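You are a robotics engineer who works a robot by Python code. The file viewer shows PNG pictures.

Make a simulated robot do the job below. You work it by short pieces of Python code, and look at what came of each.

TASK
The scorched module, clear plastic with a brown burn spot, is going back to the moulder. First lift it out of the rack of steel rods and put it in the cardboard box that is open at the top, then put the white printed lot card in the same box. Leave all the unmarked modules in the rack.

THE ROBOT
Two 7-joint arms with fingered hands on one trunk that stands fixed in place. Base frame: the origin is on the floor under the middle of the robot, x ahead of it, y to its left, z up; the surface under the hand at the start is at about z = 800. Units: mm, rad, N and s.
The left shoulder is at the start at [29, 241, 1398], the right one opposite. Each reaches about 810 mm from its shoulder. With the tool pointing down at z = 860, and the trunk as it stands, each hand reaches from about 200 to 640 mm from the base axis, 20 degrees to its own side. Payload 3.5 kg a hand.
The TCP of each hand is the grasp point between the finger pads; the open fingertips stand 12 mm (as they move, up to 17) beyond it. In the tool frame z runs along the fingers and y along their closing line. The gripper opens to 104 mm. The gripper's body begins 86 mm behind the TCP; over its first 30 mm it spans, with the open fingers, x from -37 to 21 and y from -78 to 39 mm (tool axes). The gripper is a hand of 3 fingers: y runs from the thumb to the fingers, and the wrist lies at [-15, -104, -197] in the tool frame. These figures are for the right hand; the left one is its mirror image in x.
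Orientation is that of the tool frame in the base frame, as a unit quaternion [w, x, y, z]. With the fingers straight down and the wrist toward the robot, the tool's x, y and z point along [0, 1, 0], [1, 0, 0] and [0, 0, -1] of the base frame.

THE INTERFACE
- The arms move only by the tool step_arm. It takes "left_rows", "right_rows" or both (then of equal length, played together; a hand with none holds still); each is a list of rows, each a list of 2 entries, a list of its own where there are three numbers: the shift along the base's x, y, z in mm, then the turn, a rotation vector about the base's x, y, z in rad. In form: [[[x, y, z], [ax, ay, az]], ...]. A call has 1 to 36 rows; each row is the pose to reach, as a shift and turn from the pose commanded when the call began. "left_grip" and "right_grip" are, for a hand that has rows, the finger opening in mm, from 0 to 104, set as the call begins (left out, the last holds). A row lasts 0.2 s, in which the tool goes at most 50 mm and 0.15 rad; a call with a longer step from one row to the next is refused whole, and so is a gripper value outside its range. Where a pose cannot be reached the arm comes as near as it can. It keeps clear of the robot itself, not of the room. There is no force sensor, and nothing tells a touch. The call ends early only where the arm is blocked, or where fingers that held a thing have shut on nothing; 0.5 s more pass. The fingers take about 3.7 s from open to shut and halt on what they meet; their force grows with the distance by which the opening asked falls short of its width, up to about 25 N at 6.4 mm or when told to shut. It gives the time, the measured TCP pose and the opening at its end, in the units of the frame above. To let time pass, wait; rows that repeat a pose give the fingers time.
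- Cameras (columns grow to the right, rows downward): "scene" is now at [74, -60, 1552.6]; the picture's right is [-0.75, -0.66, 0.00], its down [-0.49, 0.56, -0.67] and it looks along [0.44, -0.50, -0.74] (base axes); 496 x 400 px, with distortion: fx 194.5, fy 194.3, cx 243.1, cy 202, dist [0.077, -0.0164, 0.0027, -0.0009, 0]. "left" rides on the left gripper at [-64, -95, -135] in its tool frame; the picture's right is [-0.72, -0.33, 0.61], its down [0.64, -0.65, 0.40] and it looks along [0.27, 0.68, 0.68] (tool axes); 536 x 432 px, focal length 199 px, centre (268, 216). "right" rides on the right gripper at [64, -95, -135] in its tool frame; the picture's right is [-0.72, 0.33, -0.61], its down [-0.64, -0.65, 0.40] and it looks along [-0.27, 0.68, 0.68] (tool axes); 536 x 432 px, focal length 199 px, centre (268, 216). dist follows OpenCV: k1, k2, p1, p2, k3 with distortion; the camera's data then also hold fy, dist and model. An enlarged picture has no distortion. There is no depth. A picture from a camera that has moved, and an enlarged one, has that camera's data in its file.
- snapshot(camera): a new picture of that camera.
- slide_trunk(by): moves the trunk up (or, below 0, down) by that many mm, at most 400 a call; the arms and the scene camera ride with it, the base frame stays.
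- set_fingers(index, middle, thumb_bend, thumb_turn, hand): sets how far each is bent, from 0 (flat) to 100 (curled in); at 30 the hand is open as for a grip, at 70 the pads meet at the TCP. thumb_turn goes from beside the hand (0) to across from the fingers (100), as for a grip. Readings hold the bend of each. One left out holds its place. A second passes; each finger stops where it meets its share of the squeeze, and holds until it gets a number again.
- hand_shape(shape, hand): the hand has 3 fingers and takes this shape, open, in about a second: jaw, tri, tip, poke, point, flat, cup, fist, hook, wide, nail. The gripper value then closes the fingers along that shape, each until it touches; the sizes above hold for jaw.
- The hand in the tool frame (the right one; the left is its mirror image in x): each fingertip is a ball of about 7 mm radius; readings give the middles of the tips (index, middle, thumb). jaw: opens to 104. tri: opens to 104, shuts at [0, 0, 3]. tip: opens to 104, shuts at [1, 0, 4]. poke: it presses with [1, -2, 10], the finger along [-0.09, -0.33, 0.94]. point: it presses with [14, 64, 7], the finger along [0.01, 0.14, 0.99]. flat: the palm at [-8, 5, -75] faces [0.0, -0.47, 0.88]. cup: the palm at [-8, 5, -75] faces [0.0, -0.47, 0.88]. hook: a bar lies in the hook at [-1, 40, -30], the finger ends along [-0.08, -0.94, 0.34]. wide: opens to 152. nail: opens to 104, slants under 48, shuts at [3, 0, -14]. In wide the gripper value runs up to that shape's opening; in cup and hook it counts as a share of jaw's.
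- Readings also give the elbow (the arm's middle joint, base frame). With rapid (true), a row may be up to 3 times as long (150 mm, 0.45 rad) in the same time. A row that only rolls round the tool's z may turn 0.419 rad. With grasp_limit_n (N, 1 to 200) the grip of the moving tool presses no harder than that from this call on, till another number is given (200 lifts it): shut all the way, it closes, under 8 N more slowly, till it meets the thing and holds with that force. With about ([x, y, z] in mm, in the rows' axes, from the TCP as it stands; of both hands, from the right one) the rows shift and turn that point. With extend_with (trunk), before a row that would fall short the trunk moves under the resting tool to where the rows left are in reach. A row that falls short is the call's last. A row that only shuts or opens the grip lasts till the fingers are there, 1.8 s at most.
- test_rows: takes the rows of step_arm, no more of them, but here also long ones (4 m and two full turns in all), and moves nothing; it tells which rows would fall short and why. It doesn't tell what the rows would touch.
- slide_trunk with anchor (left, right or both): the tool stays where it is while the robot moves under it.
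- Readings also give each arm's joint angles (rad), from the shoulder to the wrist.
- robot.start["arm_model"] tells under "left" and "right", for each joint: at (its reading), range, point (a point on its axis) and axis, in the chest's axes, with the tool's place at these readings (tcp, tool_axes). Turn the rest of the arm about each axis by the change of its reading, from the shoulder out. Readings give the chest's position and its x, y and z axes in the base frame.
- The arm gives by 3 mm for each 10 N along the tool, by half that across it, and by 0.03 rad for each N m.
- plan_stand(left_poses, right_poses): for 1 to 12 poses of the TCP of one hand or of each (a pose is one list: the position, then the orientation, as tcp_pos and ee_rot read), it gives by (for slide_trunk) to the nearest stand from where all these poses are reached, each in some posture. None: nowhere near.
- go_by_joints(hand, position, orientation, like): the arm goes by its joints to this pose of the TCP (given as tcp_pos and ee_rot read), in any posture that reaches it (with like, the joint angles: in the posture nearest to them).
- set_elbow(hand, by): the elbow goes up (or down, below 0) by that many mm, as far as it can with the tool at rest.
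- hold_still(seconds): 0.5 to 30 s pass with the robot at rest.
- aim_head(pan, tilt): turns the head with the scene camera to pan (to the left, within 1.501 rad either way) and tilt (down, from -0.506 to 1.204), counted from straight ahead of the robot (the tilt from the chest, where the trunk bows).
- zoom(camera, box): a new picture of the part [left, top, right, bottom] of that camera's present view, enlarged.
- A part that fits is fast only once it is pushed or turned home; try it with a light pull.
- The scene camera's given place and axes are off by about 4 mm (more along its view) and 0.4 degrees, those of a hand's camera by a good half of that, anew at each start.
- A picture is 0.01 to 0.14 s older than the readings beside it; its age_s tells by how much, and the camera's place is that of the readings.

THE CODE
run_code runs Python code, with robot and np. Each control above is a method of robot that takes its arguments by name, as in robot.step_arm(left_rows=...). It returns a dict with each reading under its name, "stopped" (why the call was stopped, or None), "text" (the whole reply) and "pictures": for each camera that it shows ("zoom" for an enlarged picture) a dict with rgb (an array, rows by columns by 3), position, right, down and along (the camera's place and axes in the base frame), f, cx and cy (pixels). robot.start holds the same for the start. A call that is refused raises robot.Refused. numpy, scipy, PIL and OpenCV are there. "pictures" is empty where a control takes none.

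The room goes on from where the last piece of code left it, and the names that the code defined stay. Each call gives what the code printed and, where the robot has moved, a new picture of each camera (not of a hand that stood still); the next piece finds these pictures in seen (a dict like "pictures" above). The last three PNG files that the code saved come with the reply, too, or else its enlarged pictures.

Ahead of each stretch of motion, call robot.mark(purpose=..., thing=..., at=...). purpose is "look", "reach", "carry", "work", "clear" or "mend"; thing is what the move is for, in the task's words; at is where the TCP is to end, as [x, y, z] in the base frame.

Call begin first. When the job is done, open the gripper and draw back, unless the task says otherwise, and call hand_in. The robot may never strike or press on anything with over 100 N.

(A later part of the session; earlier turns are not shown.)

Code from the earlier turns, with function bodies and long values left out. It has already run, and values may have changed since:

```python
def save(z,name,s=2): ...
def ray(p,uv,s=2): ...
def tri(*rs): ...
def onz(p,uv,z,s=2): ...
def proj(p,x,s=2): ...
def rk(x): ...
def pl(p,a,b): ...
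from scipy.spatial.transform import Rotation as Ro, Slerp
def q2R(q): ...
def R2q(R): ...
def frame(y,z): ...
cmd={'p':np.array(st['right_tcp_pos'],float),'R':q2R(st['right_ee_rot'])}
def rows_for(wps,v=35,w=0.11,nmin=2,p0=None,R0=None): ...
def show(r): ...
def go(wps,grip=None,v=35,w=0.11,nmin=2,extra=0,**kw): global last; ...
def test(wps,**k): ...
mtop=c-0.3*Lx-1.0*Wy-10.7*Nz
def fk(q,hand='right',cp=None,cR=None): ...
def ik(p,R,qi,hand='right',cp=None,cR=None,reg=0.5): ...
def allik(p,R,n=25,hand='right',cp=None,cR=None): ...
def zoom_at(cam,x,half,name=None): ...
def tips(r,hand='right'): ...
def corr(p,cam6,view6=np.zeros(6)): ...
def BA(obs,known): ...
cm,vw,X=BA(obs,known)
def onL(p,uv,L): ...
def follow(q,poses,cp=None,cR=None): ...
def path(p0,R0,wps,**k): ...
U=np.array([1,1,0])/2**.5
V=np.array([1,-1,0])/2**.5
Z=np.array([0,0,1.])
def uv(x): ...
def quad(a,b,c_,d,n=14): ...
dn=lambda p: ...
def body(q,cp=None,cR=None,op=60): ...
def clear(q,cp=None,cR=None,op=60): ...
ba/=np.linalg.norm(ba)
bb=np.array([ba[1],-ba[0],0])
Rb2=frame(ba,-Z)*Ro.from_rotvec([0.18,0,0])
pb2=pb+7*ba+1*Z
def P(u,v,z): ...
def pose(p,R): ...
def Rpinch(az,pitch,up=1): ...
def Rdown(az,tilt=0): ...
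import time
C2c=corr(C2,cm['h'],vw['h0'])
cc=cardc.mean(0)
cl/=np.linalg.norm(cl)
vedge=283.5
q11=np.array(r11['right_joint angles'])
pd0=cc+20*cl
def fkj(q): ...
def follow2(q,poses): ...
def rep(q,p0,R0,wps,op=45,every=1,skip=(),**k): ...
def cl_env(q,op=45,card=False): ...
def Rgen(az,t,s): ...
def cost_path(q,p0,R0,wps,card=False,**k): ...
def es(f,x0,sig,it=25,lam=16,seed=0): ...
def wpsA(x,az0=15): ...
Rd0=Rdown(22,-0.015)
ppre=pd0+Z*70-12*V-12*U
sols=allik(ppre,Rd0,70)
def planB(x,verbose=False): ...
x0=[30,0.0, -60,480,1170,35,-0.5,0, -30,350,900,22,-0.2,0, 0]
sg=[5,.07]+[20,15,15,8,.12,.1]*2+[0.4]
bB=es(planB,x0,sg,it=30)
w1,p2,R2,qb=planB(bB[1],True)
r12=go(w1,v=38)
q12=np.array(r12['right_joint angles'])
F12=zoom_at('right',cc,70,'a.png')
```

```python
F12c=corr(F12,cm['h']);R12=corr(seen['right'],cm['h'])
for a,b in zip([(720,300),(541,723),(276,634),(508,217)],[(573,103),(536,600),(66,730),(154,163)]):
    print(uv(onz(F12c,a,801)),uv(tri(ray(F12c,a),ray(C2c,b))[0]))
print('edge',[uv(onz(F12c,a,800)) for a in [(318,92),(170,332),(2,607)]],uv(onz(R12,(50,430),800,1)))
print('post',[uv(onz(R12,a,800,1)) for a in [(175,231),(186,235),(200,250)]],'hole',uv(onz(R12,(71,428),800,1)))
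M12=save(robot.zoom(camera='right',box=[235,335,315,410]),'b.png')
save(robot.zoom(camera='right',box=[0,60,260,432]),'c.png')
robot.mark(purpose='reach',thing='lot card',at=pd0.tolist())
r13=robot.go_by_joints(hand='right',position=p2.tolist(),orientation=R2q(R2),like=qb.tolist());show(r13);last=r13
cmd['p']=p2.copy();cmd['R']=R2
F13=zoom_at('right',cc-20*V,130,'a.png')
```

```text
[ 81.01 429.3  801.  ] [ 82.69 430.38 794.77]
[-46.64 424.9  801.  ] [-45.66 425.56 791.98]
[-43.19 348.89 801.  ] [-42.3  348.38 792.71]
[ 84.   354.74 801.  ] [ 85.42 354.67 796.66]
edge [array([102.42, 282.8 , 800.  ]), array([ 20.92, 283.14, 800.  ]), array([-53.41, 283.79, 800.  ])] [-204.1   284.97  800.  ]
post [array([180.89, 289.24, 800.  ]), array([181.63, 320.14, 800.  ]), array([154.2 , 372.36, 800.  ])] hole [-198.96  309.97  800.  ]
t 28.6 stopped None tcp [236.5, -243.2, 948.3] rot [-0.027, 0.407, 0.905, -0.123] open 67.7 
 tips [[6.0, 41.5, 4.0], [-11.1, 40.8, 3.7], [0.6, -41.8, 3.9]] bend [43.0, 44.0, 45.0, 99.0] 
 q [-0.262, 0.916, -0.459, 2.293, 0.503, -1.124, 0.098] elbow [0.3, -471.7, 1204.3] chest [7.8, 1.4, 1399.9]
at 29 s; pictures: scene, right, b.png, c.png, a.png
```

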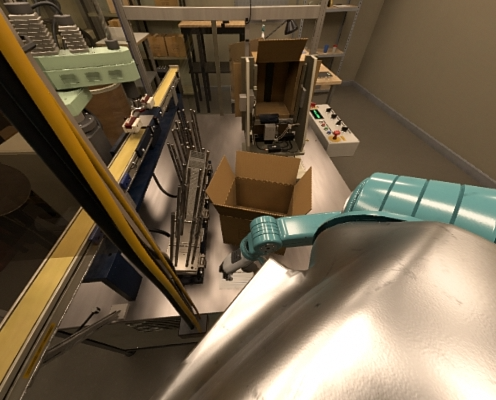

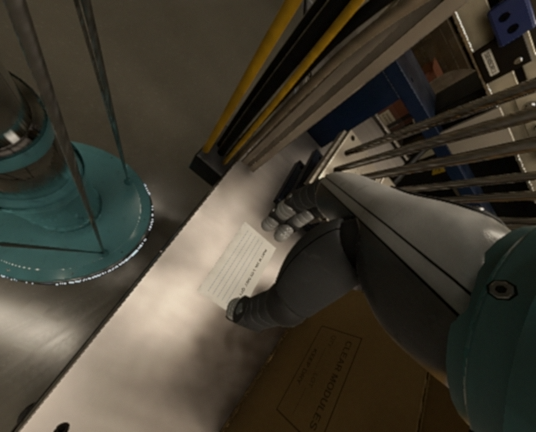

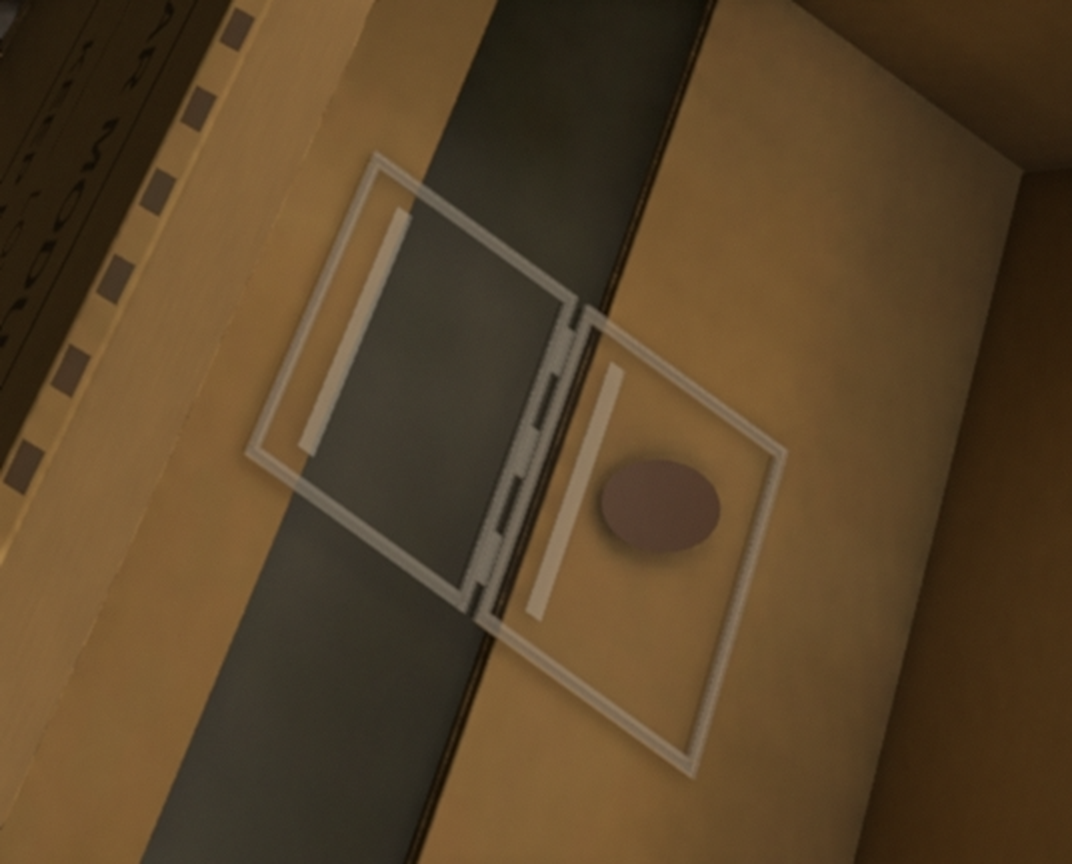

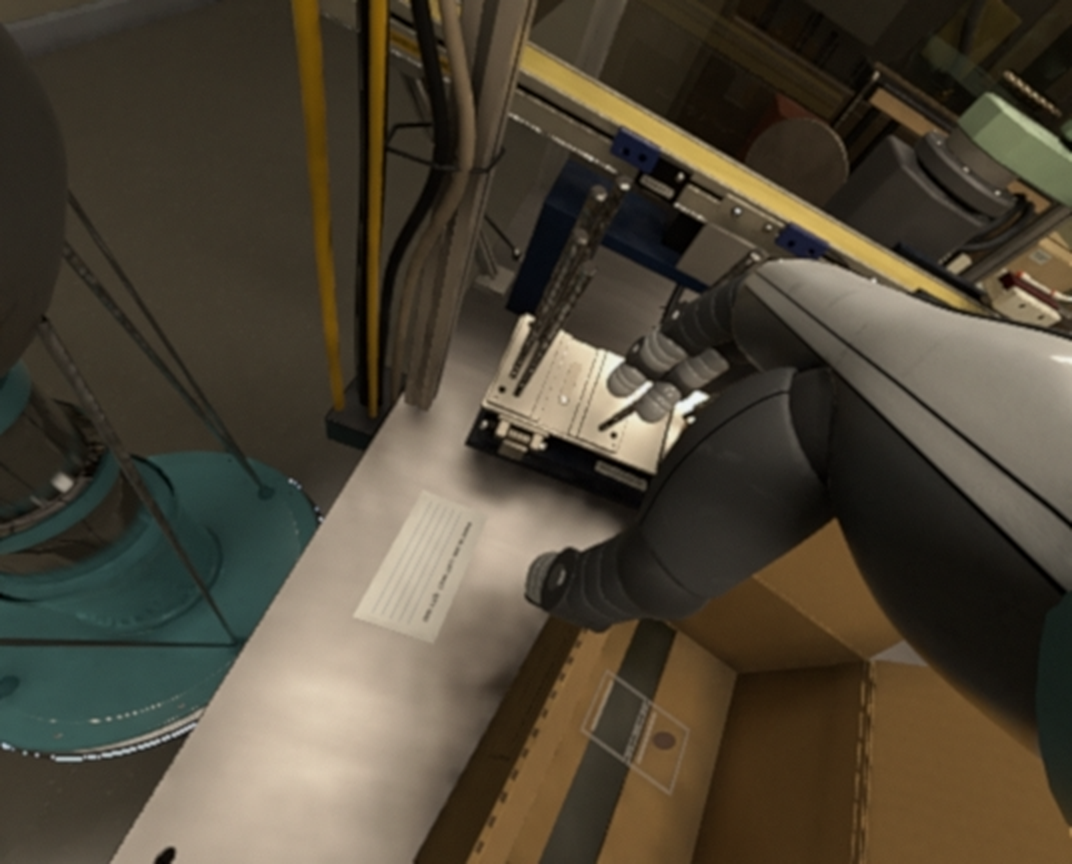

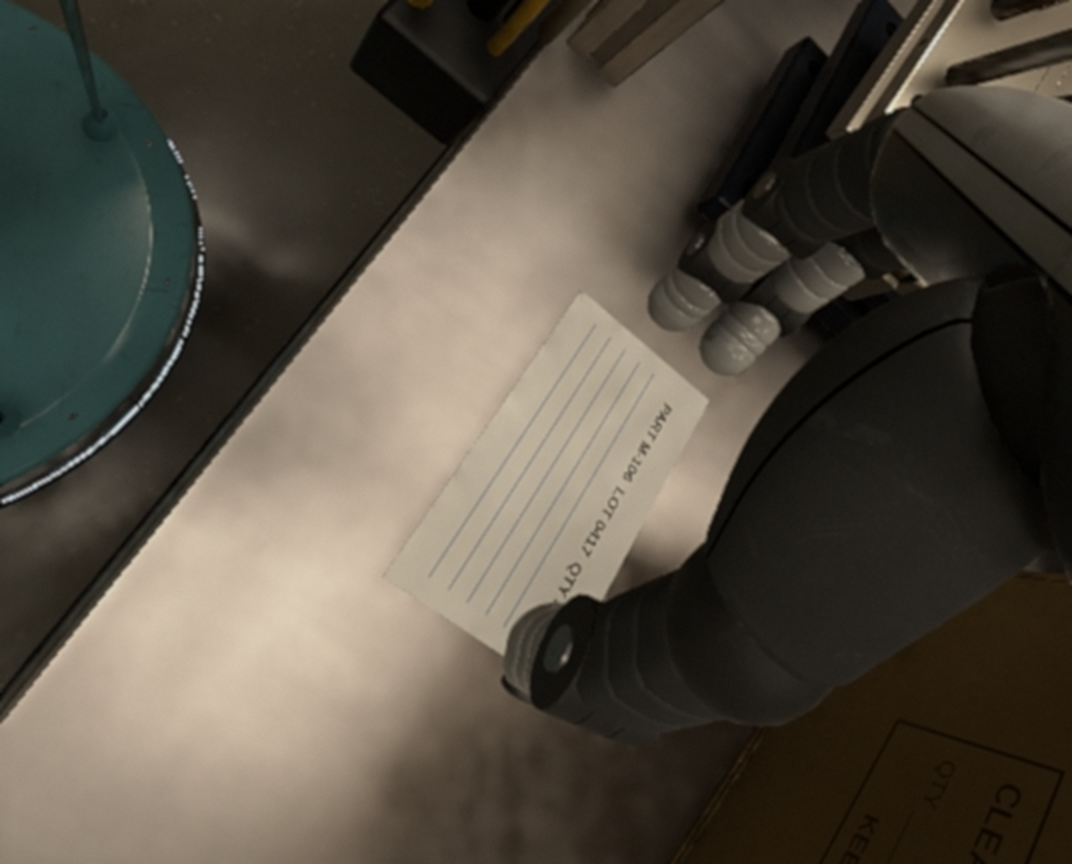

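```python
F13c=corr(F13,cm['h'])
for a,b,s in zip([(709,401),(384,575),(582,292)],[(720,300),(276,634),(508,217)],[(573,103),(66,730),(154,163)]):
    x,e=tri(ray(F13c,a),ray(F12c,b),ray(C2c,s));print(uv(onz(F13c,a,801)),uv(x),e)
print('edge',[uv(onz(F13c,a,800)) for a in [(470,140),(240,424),(2,724)]])
cc=P(19,389.7,801);cs_=np.array([cl[1],-cl[0],0])
pd0=cc+24*cl+4*cs_;pd0[2]=810.5
Rd0=Rdown(22,-0.015);Rd1=Rdown(-20,-0.015);dR=Rd1*Rd0.inv()
cc1=P(-5,vedge+17,801);pd1=cc1+dR.apply(pd0-cc)
cl1=dR.apply(cl);cs1=dR.apply(cs_)
pp=cc1-48*cl1-10*cs1;Rp=Rpinch(-15,14,-1)
print(uv(pd0),uv(pd1),uv(pp))
q13=np.array(r13['right_joint angles'])
wD=[(pd0+Z*35-4*V-4*U,Rd0),(pd0+Z*8,Rd0)]
qd=rep(q13,cmd['p'],cmd['R'],wD+[(pd0,Rd0),(pd1,Rd1)],every=3)
ax7=np.array([0,0.621,0.784])
zp=Rp.apply([0,0,1]);zh=np.array([zp[0],zp[1],0]);zh/=np.linalg.norm(zh)
for sgn in (-1,):
    wR=[(pd1+Z*25-8*V,Rd1),(P(-5,270,865),Rd1*Ro.from_rotvec(sgn*ax7*1.05)),(P(-30,225,850),Rp*Ro.from_rotvec(-sgn*ax7*1.05)),(pp-50*zh,Rp),(pp,Rp)]
    qp=rep(qd,pd1,Rd1,wR,every=3,w=0.135)
    print(robot.test_rows(right_rows=rows_for(wD+[(pd0,Rd0),(pd1,Rd1)]+wR,v=60,w=0.25))['text'])
```

```text
[ 78.54 432.75 801.  ] [ 79.57 430.76 803.05] [2.1, 1.8, 1.3]
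[-44.14 349.81 801.  ] [-43.26 349.5  801.39] [0.9, 0.6, 1.0]
[ 81.83 357.06 801.  ] [ 83.09 355.81 802.18] [2.0, 1.1, 1.2]
edge [array([103.85, 285.45, 800.  ]), array([-27.32, 283.85, 800.  ]), array([-119.12,  283.7 ,  800.  ])]
[ 42.81 394.73 810.5 ] [  9.33 320.16 810.5 ] [-32.26 259.74 801.  ]
0 [  1. 346. 941.] [-0.26  0.9  -0.45  2.25  0.49 -1.08  0.1 ] 0.0 [  -3. -468. 1201.] [(72, 'fore', 'box'), (75, 'palm', 'rods')]
3 [ 32. 383. 873.] [-0.29  0.71 -0.41  1.93  0.38 -0.74  0.14] 0.0 [ -19. -429. 1166.] [(50, 'fore', 'box'), (52, 'fing', 'table')]
6 [ 42. 393. 810.] [-0.27  0.51 -0.36  1.65  0.25 -0.54  0.17] 0.0 [ -25. -377. 1133.] [(-9, 'fing', 'table'), (-4, 'thumb', 'table')]
9 [ 33. 372. 810.] [-0.42  0.2  -0.15  1.73 -0.09 -0.62  0.34] 0.0 [ -74. -297. 1119.] [(-9, 'fing', 'table'), (-4, 'thumb', 'table')]
12 [ 13. 328. 810.] [-0.57 -0.13 -0.    1.79 -0.43 -0.58  0.49] 0.1 [-115. -201. 1134.] [(-9, 'fing', 'table'), (-4, 'thumb', 'table')]
13 [  9. 320. 810.] [-0.59 -0.18  0.02  1.8  -0.48 -0.56  0.51] 0.0 [-119. -186. 1139.] [(-9, 'fing', 'table'), (-4, 'thumb', 'table')]
0 [  9. 316. 826.] [-0.62 -0.19 -0.    1.87 -0.48 -0.6   0.49] 0.0 [-128. -184. 1145.] [(7, 'fing', 'table'), (12, 'thumb', 'table')]
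3 [  6. 297. 852.] [-0.69 -0.14 -0.13  1.98 -0.6  -0.71  0.32] 0.0 [-144. -193. 1154.] [(33, 'fing', 'table'), (40, 'thumb', 'table')]
6 [  0. 282. 863.] [-0.7  -0.07 -0.27  2.01 -0.74 -0.8   0.11] 0.0 [-151. -211. 1156.] [(41, 'fing', 'table'), (55, 'thumb', 'table')]
9 [ -6. 267. 865.] [-0.71 -0.   -0.39  1.98 -0.86 -0.86 -0.1 ] 0.0 [-154. -229. 1156.] [(39, 'fing', 'table'), (64, 'thumb', 'table')]
12 [-15. 249. 862.] [-0.71  0.08 -0.51  1.93 -0.97 -0.89 -0.3 ] 0.0 [-156. -249. 1158.] [(39, 'fing', 'table'), (70, 'thumb', 'table')]
15 [-24. 232. 855.] [-0.71  0.15 -0.61  1.86 -1.05 -0.92 -0.52] 0.0 [-155. -268. 1159.] [(47, 'fing', 'table'), (74, 'thumb', 'table')]
18 [-34. 222. 845.] [-0.69  0.21 -0.7   1.77 -1.11 -0.94 -0.74] 0.0 [-150. -285. 1158.] [(54, 'fing', 'table'), (73, 'thumb', 'table')]
21 [-45. 215. 821.] [-0.64  0.26 -0.78  1.61 -1.18 -0.93 -0.92] 0.0 [-139. -297. 1152.] [(59, 'fing', 'table'), (63, 'thumb', 'table')]
24 [-55. 215. 802.] [-0.6   0.3  -0.84  1.49 -1.23 -0.93 -1.15] 0.0 [-128. -310. 1148.] [(55, 'thumb', 'table'), (58, 'fing', 'table')]
27 [-32. 260. 801.] [-0.52  0.34 -0.8   1.53 -1.09 -0.89 -1.34] 0.0 [-106. -323. 1140.] [(12, 'fing', 'table'), (23, 'thumb', 'table')]
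right hand would fall short: row 14, 15, 16, 17, 18, 19, 20, 21, 22 (row 14: the arm would meet the robot's body; short by 3.0 mm and 0.052 rad; another posture of the arm reaches the last pose; with extend_with the robot looks for a place from which the rows are in reach)
right fingertips at the last pose, as now bent (base frame): [[153.0, -211.0, 760.0], [158.0, -194.0, 760.0], [173.0, -210.0, 841.0]]
at 29 s; pictures: scene
```

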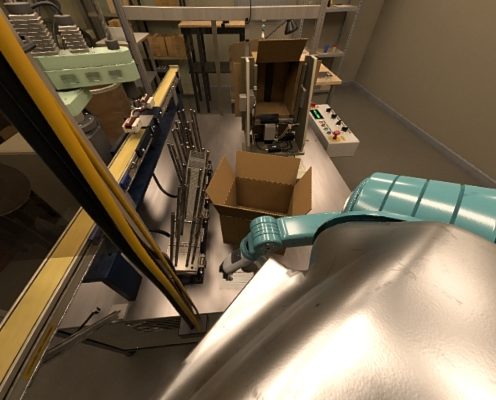

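```python
def chain(a0,a1,uf,ap,pitch=14):
    Rd0=Rdown(a0,-0.015);Rd1=Rdown(a1,-0.015);dR=Rd1*Rd0.inv()
    cc1=P(uf,vedge+17,801);pd1=cc1+dR.apply(pd0-cc);cl1=dR.apply(cl);cs1=dR.apply(cs_)
    pp=cc1-48*cl1-10*cs1;Rp=Rpinch(ap,pitch,-1)
    zp=Rp.apply([0,0,1]);zh=np.array([zp[0],zp[1],0]);zh/=np.linalg.norm(zh)
    wD=[(pd0+Z*35-4*V-4*U,Rd0),(pd0+Z*8,Rd0)]
    wR=[(pd1+Z*25-8*V,Rd1),(P(uf-10,270,860),Rd1*Ro.from_rotvec(-ax7*1.05)),(P(uf-35,235,840),Rp*Ro.from_rotvec(ax7*1.05)),(pp-45*zh,Rp),(pp,Rp)]
    return wD,[(pd0,Rd0),(pd1,Rd1)],wR
for a in [(32,-8,-30,0),(32,-8,-50,0),(35,0,-40,8)]:
    wD,wS,wR=chain(*a)
    print(a,robot.test_rows(right_rows=rows_for(wD+wS+wR,v=60,w=0.25))['text'])
    rep(q13,cmd['p'],cmd['R'],wD+wS+wR,every=6,w=0.135)
```

```text
(32, -8, -30, 0) every row is in reach
right fingertips at the last pose, as now bent (base frame): [[137.0, -232.0, 760.0], [137.0, -215.0, 760.0], [156.0, -226.0, 841.0]]
0 [  3. 348. 938.] [-0.26  0.9  -0.46  2.24  0.5  -1.06  0.08] 0.0 [  -2. -469. 1201.] [(69, 'fore', 'box'), (74, 'palm', 'rods')]
6 [ 31. 381. 810.] [-0.32  0.51 -0.33  1.68  0.32 -0.52  0.05] 0.0 [ -38. -379. 1137.] [(-9, 'fing', 'table'), (-4, 'thumb', 'table')]
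12 [-20. 301. 846.] [-0.74  0.   -0.08  2.   -0.29 -0.6   0.16] 0.0 [-159. -239. 1160.] [(26, 'fing', 'table'), (32, 'thumb', 'table')]
18 [-39. 271. 860.] [-0.81  0.12 -0.3   2.04 -0.68 -0.67 -0.19] 0.0 [-177. -267. 1177.] [(36, 'fing', 'table'), (55, 'thumb', 'table')]
24 [-57. 245. 850.] [-0.82  0.28 -0.5   1.92 -0.98 -0.66 -0.52] 0.0 [-176. -309. 1185.] [(38, 'fing', 'table'), (60, 'thumb', 'table')]
30 [-76. 230. 824.] [-0.76  0.4  -0.66  1.7  -1.23 -0.67 -0.87] 0.0 [-157. -342. 1181.] [(47, 'fing', 'table'), (52, 'thumb', 'table')]
36 [-71. 248. 801.] [-0.66  0.47 -0.73  1.55 -1.29 -0.65 -1.31] 0.1 [-130. -360. 1169.] [(24, 'fing', 'table'), (30, 'thumb', 'table')]
37 [-59. 261. 801.] [-0.63  0.47 -0.72  1.56 -1.22 -0.64 -1.37] 0.0 [-123. -360. 1165.] [(11, 'fing', 'table'), (23, 'thumb', 'table')]
(32, -8, -50, 0) every row is in reach
right fingertips at the last pose, as now bent (base frame): [[123.0, -246.0, 760.0], [123.0, -229.0, 760.0], [142.0, -240.0, 841.0]]
0 [  3. 348. 938.] [-0.26  0.9  -0.46  2.24  0.5  -1.06  0.08] 0.0 [  -2. -469. 1201.] [(69, 'fore', 'box'), (74, 'palm', 'rods')]
6 [ 28. 380. 810.] [-0.33  0.51 -0.33  1.68  0.32 -0.51  0.05] 0.0 [ -40. -381. 1139.] [(-9, 'fing', 'table'), (-4, 'thumb', 'table')]
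12 [-40. 301. 846.] [-0.78  0.03 -0.05  2.01 -0.25 -0.57  0.15] 0.0 [-170. -248. 1169.] [(26, 'fing', 'table'), (32, 'thumb', 'table')]
18 [-59. 271. 860.] [-0.87  0.13 -0.26  2.05 -0.66 -0.62 -0.2 ] 0.0 [-188. -271. 1189.] [(36, 'fing', 'table'), (55, 'thumb', 'table')]
24 [-77. 245. 850.] [-0.89  0.27 -0.44  1.92 -1.01 -0.59 -0.51] 0.0 [-189. -308. 1198.] [(38, 'fing', 'table'), (60, 'thumb', 'table')]
30 [-96. 230. 824.] [-0.83  0.39 -0.58  1.7  -1.31 -0.6  -0.82] 0.0 [-172. -339. 1194.] [(47, 'fing', 'table'), (52, 'thumb', 'table')]
36 [-91. 248. 801.] [-0.73  0.45 -0.63  1.54 -1.4  -0.57 -1.25] 0.1 [-147. -356. 1180.] [(24, 'fing', 'table'), (30, 'thumb', 'table')]
37 [-79. 261. 801.] [-0.71  0.45 -0.61  1.56 -1.32 -0.56 -1.33] 0.1 [-141. -355. 1175.] [(11, 'fing', 'table'), (23, 'thumb', 'table')]
(35, 0, -40, 8) every row is in reach
right fingertips at the last pose, as now bent (base frame): [[130.0, -244.0, 760.0], [128.0, -227.0, 760.0], [148.0, -235.0, 841.0]]
0 [  2. 348. 938.] [-0.26  0.9  -0.46  2.24  0.51 -1.06  0.07] 0.0 [  -1. -469. 1202.] [(69, 'fore', 'box'), (74, 'palm', 'rods')]
6 [ 28. 379. 810.] [-0.31  0.56 -0.37  1.68  0.4  -0.49 -0.02] 0.0 [ -33. -391. 1143.] [(-9, 'fing', 'table'), (-4, 'thumb', 'table')]
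12 [-30. 298. 848.] [-0.76  0.14 -0.12  2.02 -0.19 -0.58  0.05] 0.0 [-164. -279. 1167.] [(28, 'fing', 'table'), (34, 'thumb', 'table')]
18 [-50. 270. 860.] [-0.84  0.23 -0.32  2.05 -0.61 -0.6  -0.29] 0.0 [-180. -301. 1187.] [(36, 'fing', 'table'), (55, 'thumb', 'table')]
24 [-68. 244. 849.] [-0.86  0.36 -0.49  1.93 -0.96 -0.56 -0.6 ] 0.0 [-177. -335. 1197.] [(41, 'fing', 'table'), (58, 'thumb', 'table')]
30 [-89. 233. 823.] [-0.8   0.47 -0.63  1.71 -1.29 -0.55 -0.88] 0.0 [-159. -363. 1194.] [(46, 'fing', 'table'), (49, 'thumb', 'table')]
36 [-86. 253. 801.] [-0.7   0.54 -0.67  1.55 -1.4  -0.51 -1.26] 0.2 [-133. -379. 1182.] [(19, 'fing', 'table'), (28, 'thumb', 'table')]
37 [-72. 263. 801.] [-0.67  0.53 -0.66  1.56 -1.32 -0.5  -1.35] 0.1 [-127. -377. 1177.] [(8, 'fing', 'table'), (22, 'thumb', 'table')]
at 29 s; pictures: scene
```

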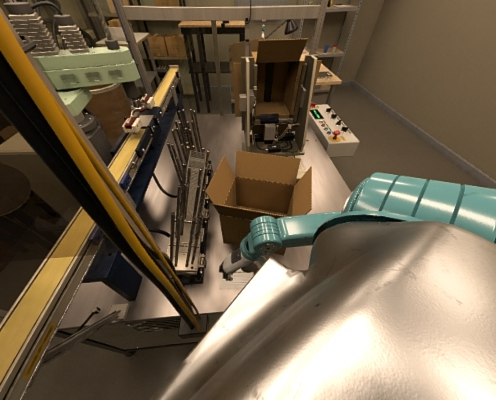

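```python
wD,wS,wR=chain(32,-8,-32,0)
Rd0=wS[0][1];pd1,Rd1=wS[1]
r14=go([wD[0],(pd0+Z*7,Rd0)],grip=38,v=28)
print(tips(r14))
F14=zoom_at('right',pd0-10*Z,90,'a.png')
r15=go([(pd0,Rd0)],v=4)
print(tips(r15))
F15=zoom_at('right',pd0-10*Z,90,'b.png')
G15=zoom_at('scene',pd0,30,'c.png')
```

```text
t 30.6 stopped None tcp [311.0, -249.3, 819.4] rot [0.003, 0.485, 0.875, 0.006] open 38.1 
 tips [[5.8, 25.9, 3.9], [-10.8, 26.9, 3.7], [0.4, -27.1, 3.3]] bend [55.0, 55.0, 55.0, 100.0] 
 q [-0.15, 0.696, -0.552, 1.63, 0.586, -0.464, -0.098] elbow [10.6, -420.6, 1160.5] chest [7.9, 1.4, 1399.9]
 err [ 1.62 -0.45  1.9 ] [-0.  0.  0.]
[[ 329.93 -230.63  815.85]
 [ 339.57 -244.18  816.05]
 [ 287.84 -263.3   815.74]]
t 31.8 stopped None tcp [308.9, -248.6, 811.7] rot [0.003, 0.486, 0.874, 0.005] open 38.4 
 tips [[5.8, 25.9, 3.9], [-10.8, 26.9, 3.7], [-0.2, -28.5, 2.7]] bend [55.0, 55.0, 55.0, 100.0] 
 q [-0.141, 0.689, -0.562, 1.604, 0.592, -0.449, -0.106] elbow [10.6, -419.9, 1158.2] chest [7.6, 1.5, 1400.0]
 err [-0.48  0.25  1.2 ] [-0.  0. -0.]
[[ 327.88 -229.99  808.1 ]
 [ 337.48 -243.56  808.32]
 [ 284.82 -263.79  808.67]]
at 32 s; pictures: scene, right, a.png, b.png, c.png
```

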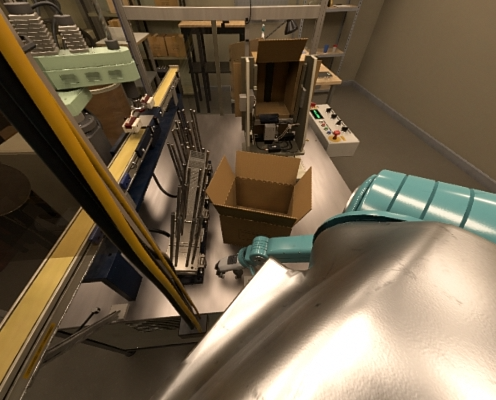

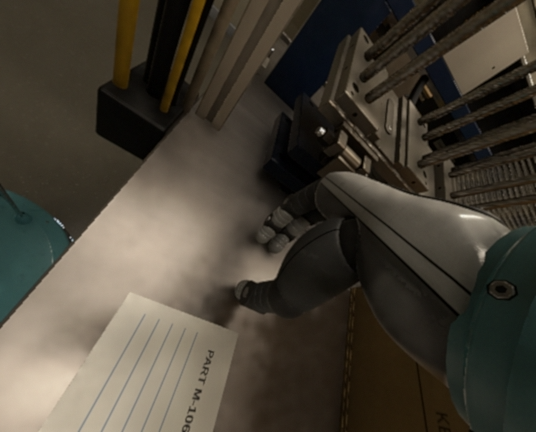

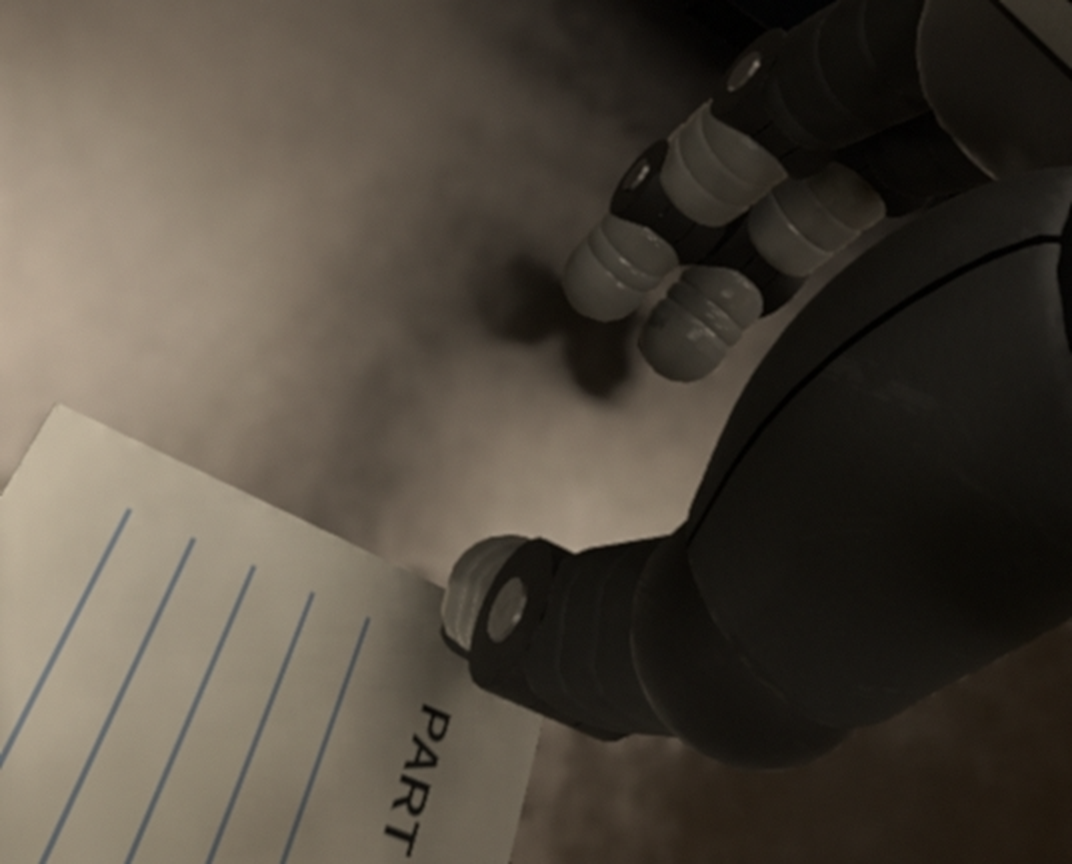

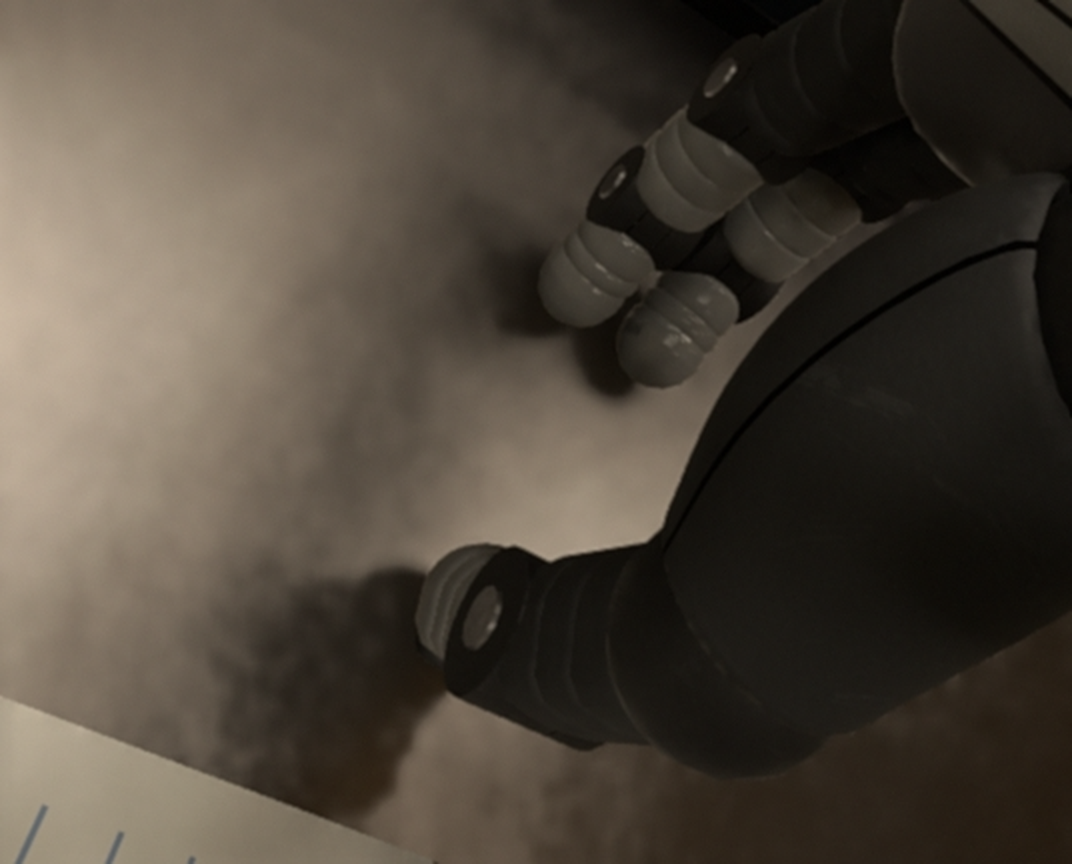

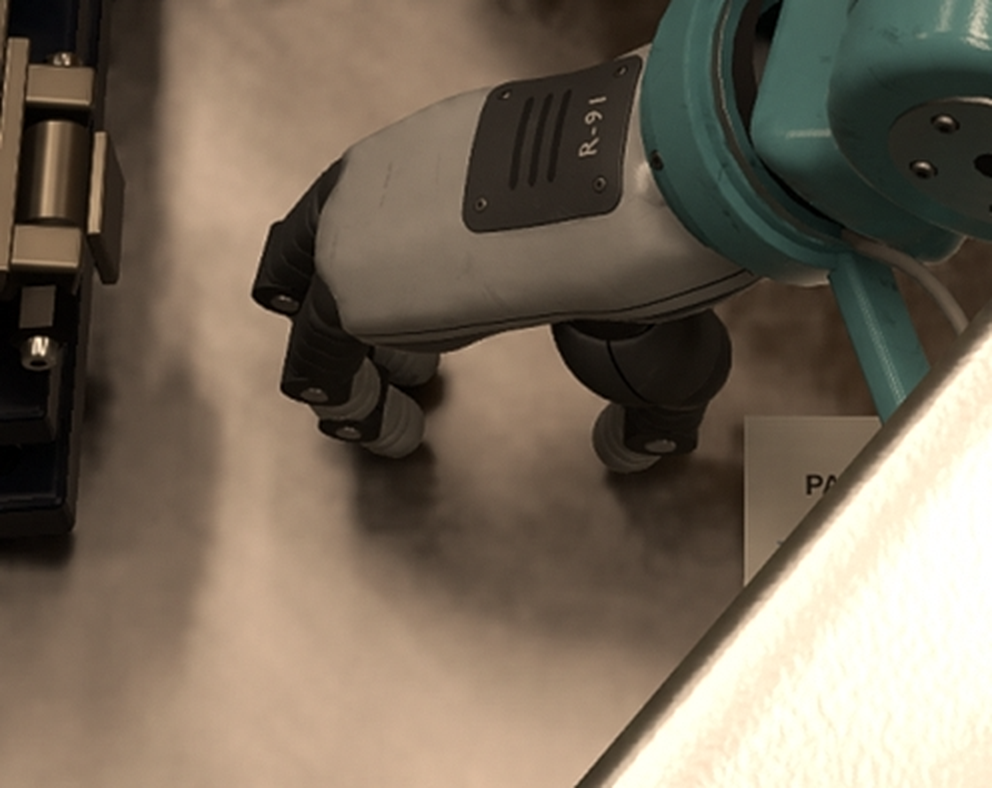

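```python
Ra=robot.snapshot(camera='right')['pictures']['right'];time.sleep(0.6);Rb_=robot.snapshot(camera='right')['pictures']['right']
print(np.abs(Ra['rgb'].astype(float)-seen['right']['rgb'])[280:,30:260].mean(),np.abs(Ra['rgb'].astype(float)-Rb_['rgb'])[280:,30:260].mean())
F14c=corr(F14,cm['h'])
print('at F14',uv(onz(F14c,(57,402),801)))
K1=save(robot.zoom(camera='right',box=[0,220,270,432]),'a.png')
save(Rb_,'b.png')
```

```text
14.992801296720062 2.003422959572845
at F14 [ 23.93 331.04 801.  ]
at 32 s; pictures: a.png, b.png
```

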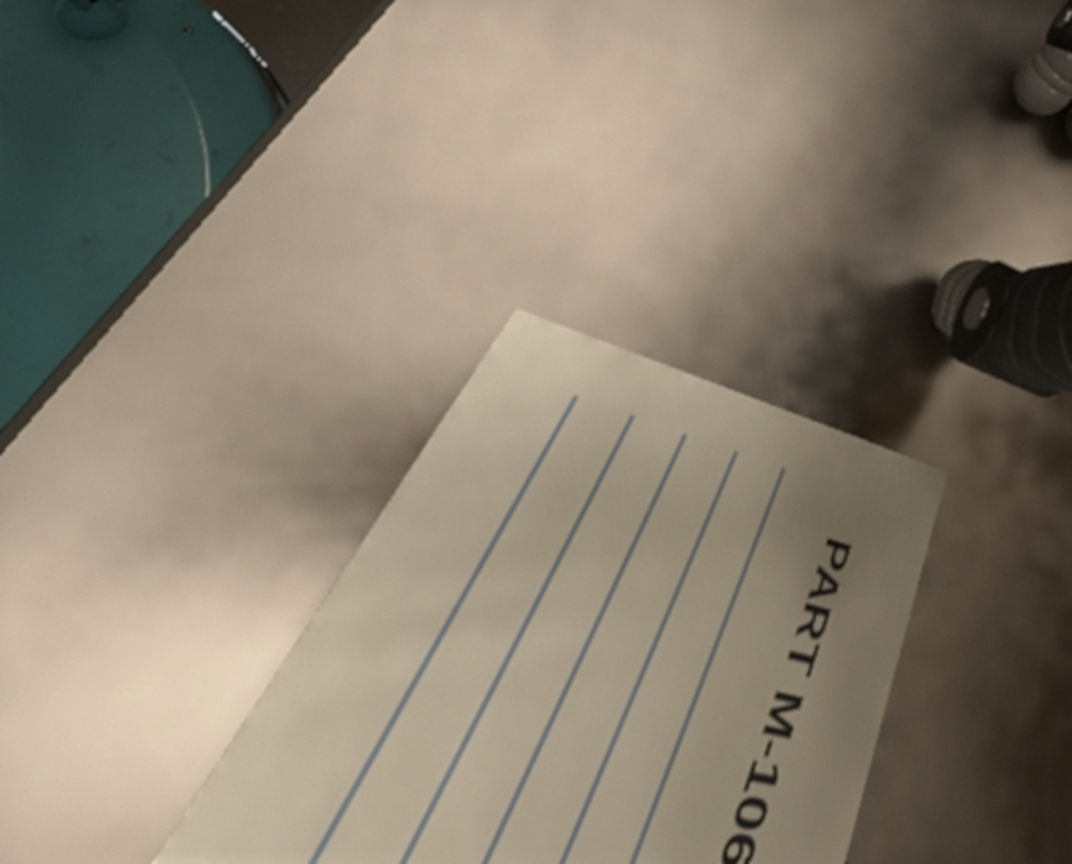

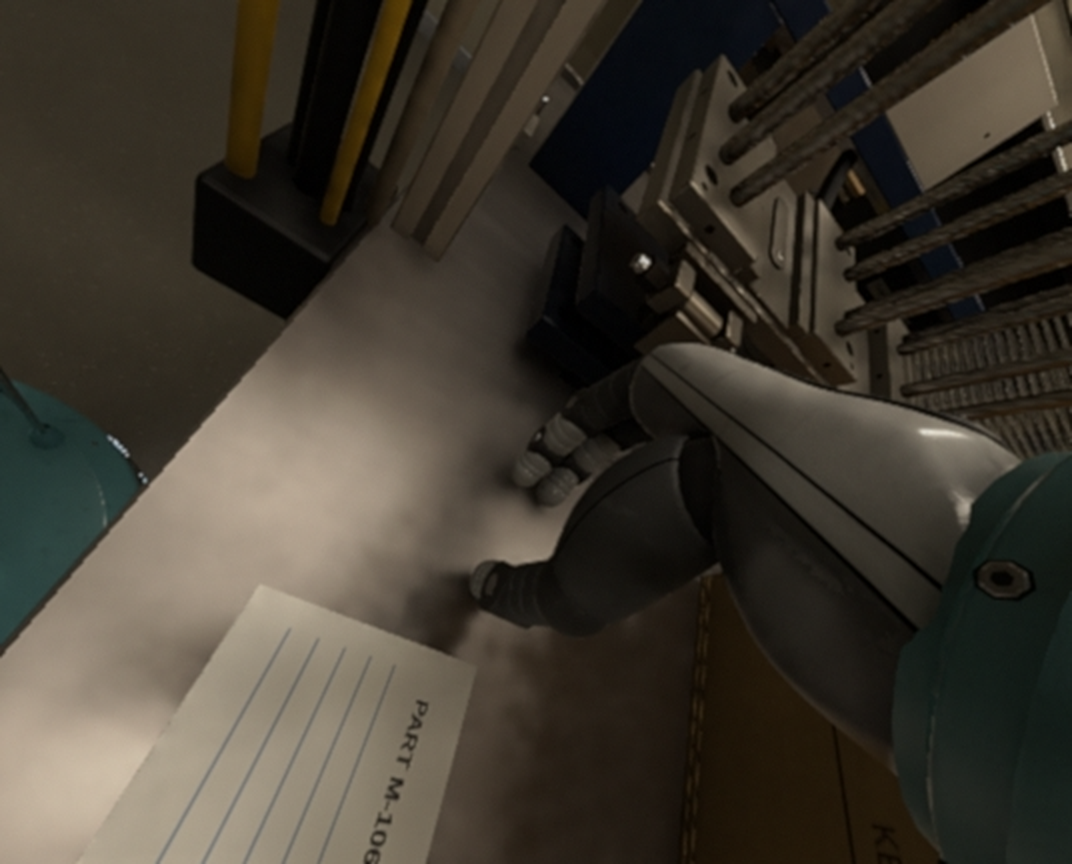

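```python
K1c=corr(K1,cm['h'])
BL=onz(K1c,(518,308),801);TL=onz(K1c,(946,472),801);b2=onz(K1c,(153,862),801);t2=onz(K1c,(845,862),801)
print(uv(BL),uv(TL),uv(b2),uv(t2),np.linalg.norm(BL-TL),'edge',uv(onz(K1c,(395,2),800)),uv(onz(K1c,(2,452),800)))
cl=(BL-b2)/np.linalg.norm(BL-b2)+(TL-t2)/np.linalg.norm(TL-t2);cl/=np.linalg.norm(cl);cs_=np.array([cl[1],-cl[0],0])
cc=(BL+TL)/2-63.5*cl;print(uv(cc),np.degrees(np.arctan2(cl[1],cl[0])))
pd0=cc+24*cl+4*cs_;pd0[2]=810
q15=np.array(r15['right_joint angles'])
for a in [(28,-10,-50,0),(28,-10,-65,-5)]:
    wD,wS,wR=chain(*a);Rd0=wS[0][1]
    wD=[(cmd['p']+Z*22-10*U,cmd['R']),(pd0+Z*22+10*U,Rd0),(pd0+Z*6,Rd0)]
    print(a,robot.test_rows(right_rows=rows_for(wD+wS+wR,v=60,w=0.25))['text'])
    rep(q15,cmd['p'],cmd['R'],wD+wS+wR,every=6,w=0.135)
```

```text
[ -5.   318.34 801.  ] [-10.42 393.73 801.  ] [-60.49 314.29 801.  ] [-59.14 390.67 801.  ] 75.5810506173521 edge [ 30.05 281.88 800.  ] [-31.4  281.68 800.  ]
[-71.07 351.74 801.  ] 41.116923262392966
(28, -10, -50, 0) every row is in reach
right fingertips at the last pose, as now bent (base frame): [[126.0, -246.0, 775.0], [126.0, -229.0, 775.0], [138.0, -240.0, 827.0]]
0 [ 38. 395. 827.] [-0.18  0.73 -0.53  1.67  0.59 -0.47 -0.08] 0.0 [   6. -429. 1163.] [(7, 'fing', 'table'), (12, 'thumb', 'table')]
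6 [-42. 344. 810.] [-0.63  0.37 -0.11  1.8   0.18 -0.44  0.09] 0.0 [-122. -345. 1157.] [(-9, 'fing', 'table'), (-4, 'thumb', 'table')]
12 [-43. 295. 851.] [-0.81 -0.03 -0.04  2.04 -0.31 -0.57  0.  ] 0.0 [-175. -228. 1174.] [(31, 'fing', 'table'), (38, 'thumb', 'table')]
18 [-63. 266. 860.] [-0.9   0.07 -0.24  2.03 -0.71 -0.57 -0.33] 0.0 [-195. -253. 1194.] [(35, 'fing', 'table'), (58, 'thumb', 'table')]
24 [-80. 241. 846.] [-0.92  0.22 -0.4   1.89 -1.05 -0.52 -0.63] 0.0 [-196. -295. 1202.] [(40, 'fing', 'table'), (59, 'thumb', 'table')]
30 [-101.  230.  817.] [-0.86  0.34 -0.52  1.65 -1.41 -0.53 -0.89] 0.0 [-179. -328. 1195.] [(47, 'fing', 'table'), (48, 'thumb', 'table')]
36 [-79. 261. 801.] [-0.75  0.38 -0.51  1.56 -1.36 -0.48 -1.36] 0.1 [-154. -340. 1177.] [(11, 'fing', 'table'), (23, 'thumb', 'table')]
(28, -10, -65, -5) every row is in reach
right fingertips at the last pose, as now bent (base frame): [[115.0, -257.0, 775.0], [117.0, -240.0, 775.0], [128.0, -252.0, 827.0]]
0 [ 38. 395. 826.] [-0.17  0.72 -0.53  1.67  0.59 -0.47 -0.08] 0.0 [   6. -429. 1163.] [(7, 'fing', 'table'), (12, 'thumb', 'table')]
6 [-48. 345. 810.] [-0.64  0.39 -0.11  1.8   0.2  -0.42  0.09] 0.0 [-122. -353. 1161.] [(-9, 'fing', 'table'), (-4, 'thumb', 'table')]
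12 [-57. 296. 850.] [-0.84 -0.01 -0.02  2.04 -0.26 -0.54  0.01] 0.0 [-182. -235. 1180.] [(30, 'fing', 'table'), (37, 'thumb', 'table')]
18 [-77. 267. 860.] [-0.93  0.06 -0.2   2.05 -0.68 -0.54 -0.33] 0.0 [-201. -253. 1201.] [(35, 'fing', 'table'), (57, 'thumb', 'table')]
24 [-95. 241. 846.] [-0.96  0.16 -0.34  1.89 -1.09 -0.5  -0.61] 0.0 [-206. -280. 1210.] [(39, 'fing', 'table'), (60, 'thumb', 'table')]
30 [-113.  227.  817.] [-0.9   0.27 -0.45  1.63 -1.48 -0.52 -0.84] 0.0 [-191. -307. 1200.] [(49, 'fing', 'table'), (50, 'thumb', 'table')]
36 [-94. 261. 801.] [-0.81  0.3  -0.41  1.55 -1.44 -0.45 -1.32] 0.1 [-169. -318. 1182.] [(11, 'fing', 'table'), (23, 'thumb', 'table')]
at 32 s; pictures: scene
```

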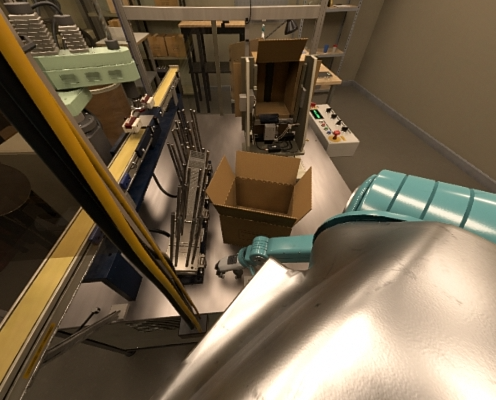

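```python
vedge=282.7;pd0[2]=809.3
wD,wS,wR=chain(28,-10,-52,0);Rd0=wS[0][1];pd1,Rd1=wS[1]
robot.mark(purpose='mend',thing='lot card',at=pd0.tolist())
r16=go([(cmd['p']+Z*20-10*U,cmd['R']),(pd0+Z*20+12*U+4*V,Rd0),(pd0+Z*7,Rd0)],v=28)
F16=zoom_at('right',cc,120,'a.png')
F16c=corr(F16,cm['h']);print([proj(F16c,p) for p in (BL,TL)])
```

```text
t 33.7 stopped None tcp [220.0, -286.7, 816.3] rot [0.004, 0.514, 0.858, 0.005] open 38.2 
 tips [[5.8, 25.9, 3.9], [-10.8, 26.9, 3.7], [-0.2, -26.8, 2.7]] bend [55.0, 55.0, 55.0, 100.0] 
 q [-0.515, 0.761, -0.375, 1.759, 0.456, -0.309, 0.002] elbow [-64.2, -441.9, 1191.8] chest [8.0, 1.3, 1399.9]
 err [ 0.83 -0.5   0.  ] [-0.  0.  0.]
[array([444.15,  96.5 ]), array([712.09, 249.31])]
at 34 s; pictures: scene, right, a.png
```

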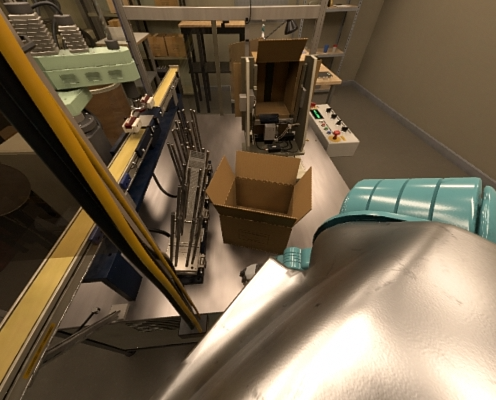

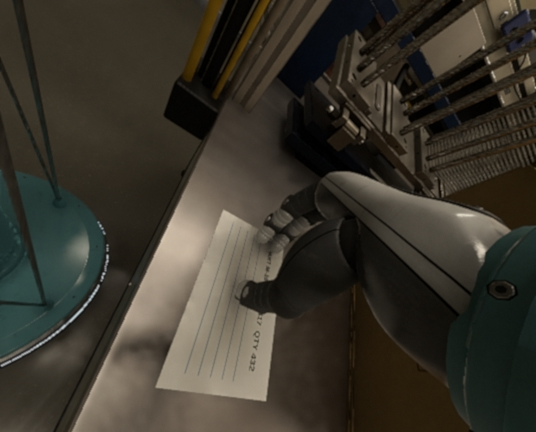

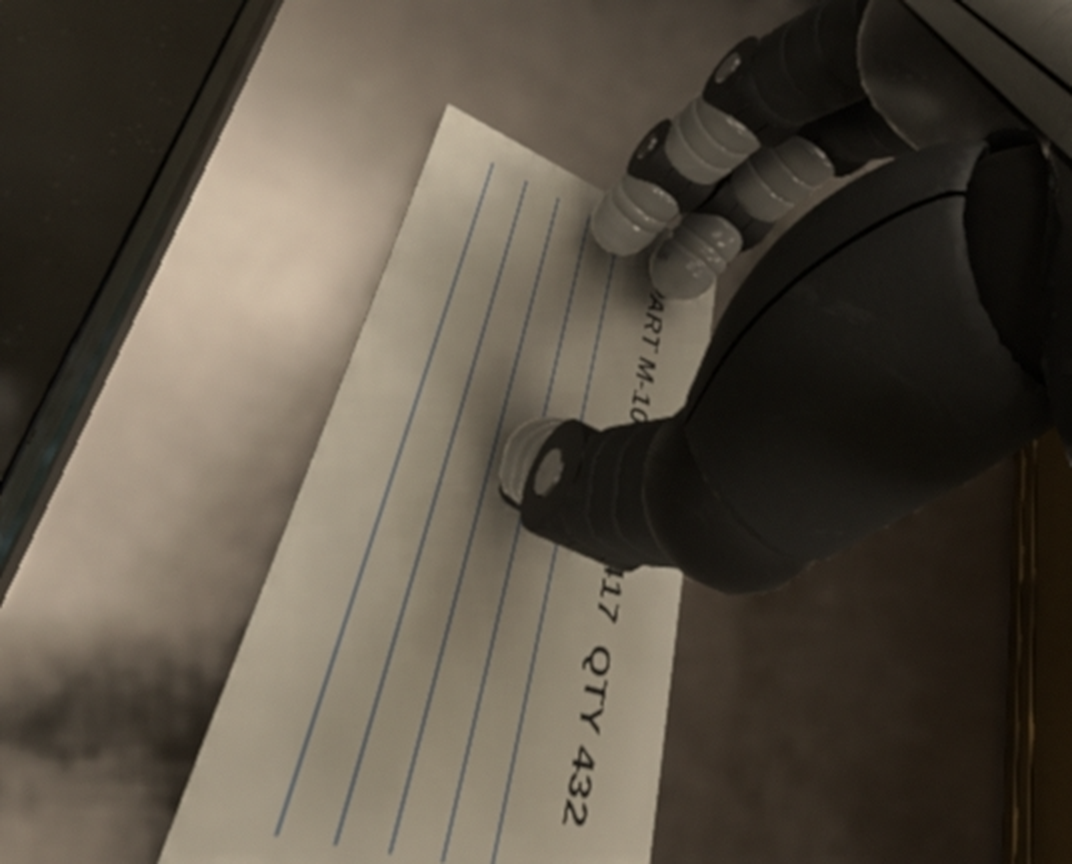

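```python
robot.mark(purpose='work',thing='lot card',at=pd1.tolist())
r17=go([(pd0,Rd0)],v=4)
F17=zoom_at('right',cc,120,'a.png')
Rh=Slerp([0,1],Ro.concatenate([Rd0,Rd1]))(0.5)
r18=go([((pd0+pd1)/2,Rh)],v=8,w=0.08)
F18=save(robot.zoom(camera='right',box=[60,170,360,432]),'b.png')
```

```text
t 35.0 stopped None tcp [221.9, -286.0, 813.9] rot [0.0, 0.514, 0.858, 0.004] open 39.9 
 tips [[5.8, 25.9, 3.9], [-10.8, 26.9, 3.7], [0.2, -29.0, 2.8]] bend [55.0, 55.0, 54.0, 100.0] 
 q [-0.497, 0.759, -0.386, 1.747, 0.461, -0.314, 0.0] elbow [-62.0, -442.6, 1187.6] chest [7.4, 1.9, 1400.0]
 err [2.73 0.2  4.6 ] [-0.    0.01  0.  ]
t 36.9 stopped None tcp [211.1, -268.7, 814.0] rot [0.004, 0.648, 0.761, 0.005] open 37.8 
 tips [[5.8, 25.9, 3.9], [-10.8, 26.9, 3.7], [3.0, -24.0, 2.8]] bend [55.0, 55.0, 56.0, 99.0] 
 q [-0.646, 0.358, -0.106, 1.824, 0.176, -0.452, 0.089] elbow [-127.6, -345.0, 1158.3] chest [7.8, 1.7, 1399.9]
 err [1.85 0.09 4.7 ] [0. 0. 0.]
at 37 s; pictures: scene, right, a.png, b.png
```

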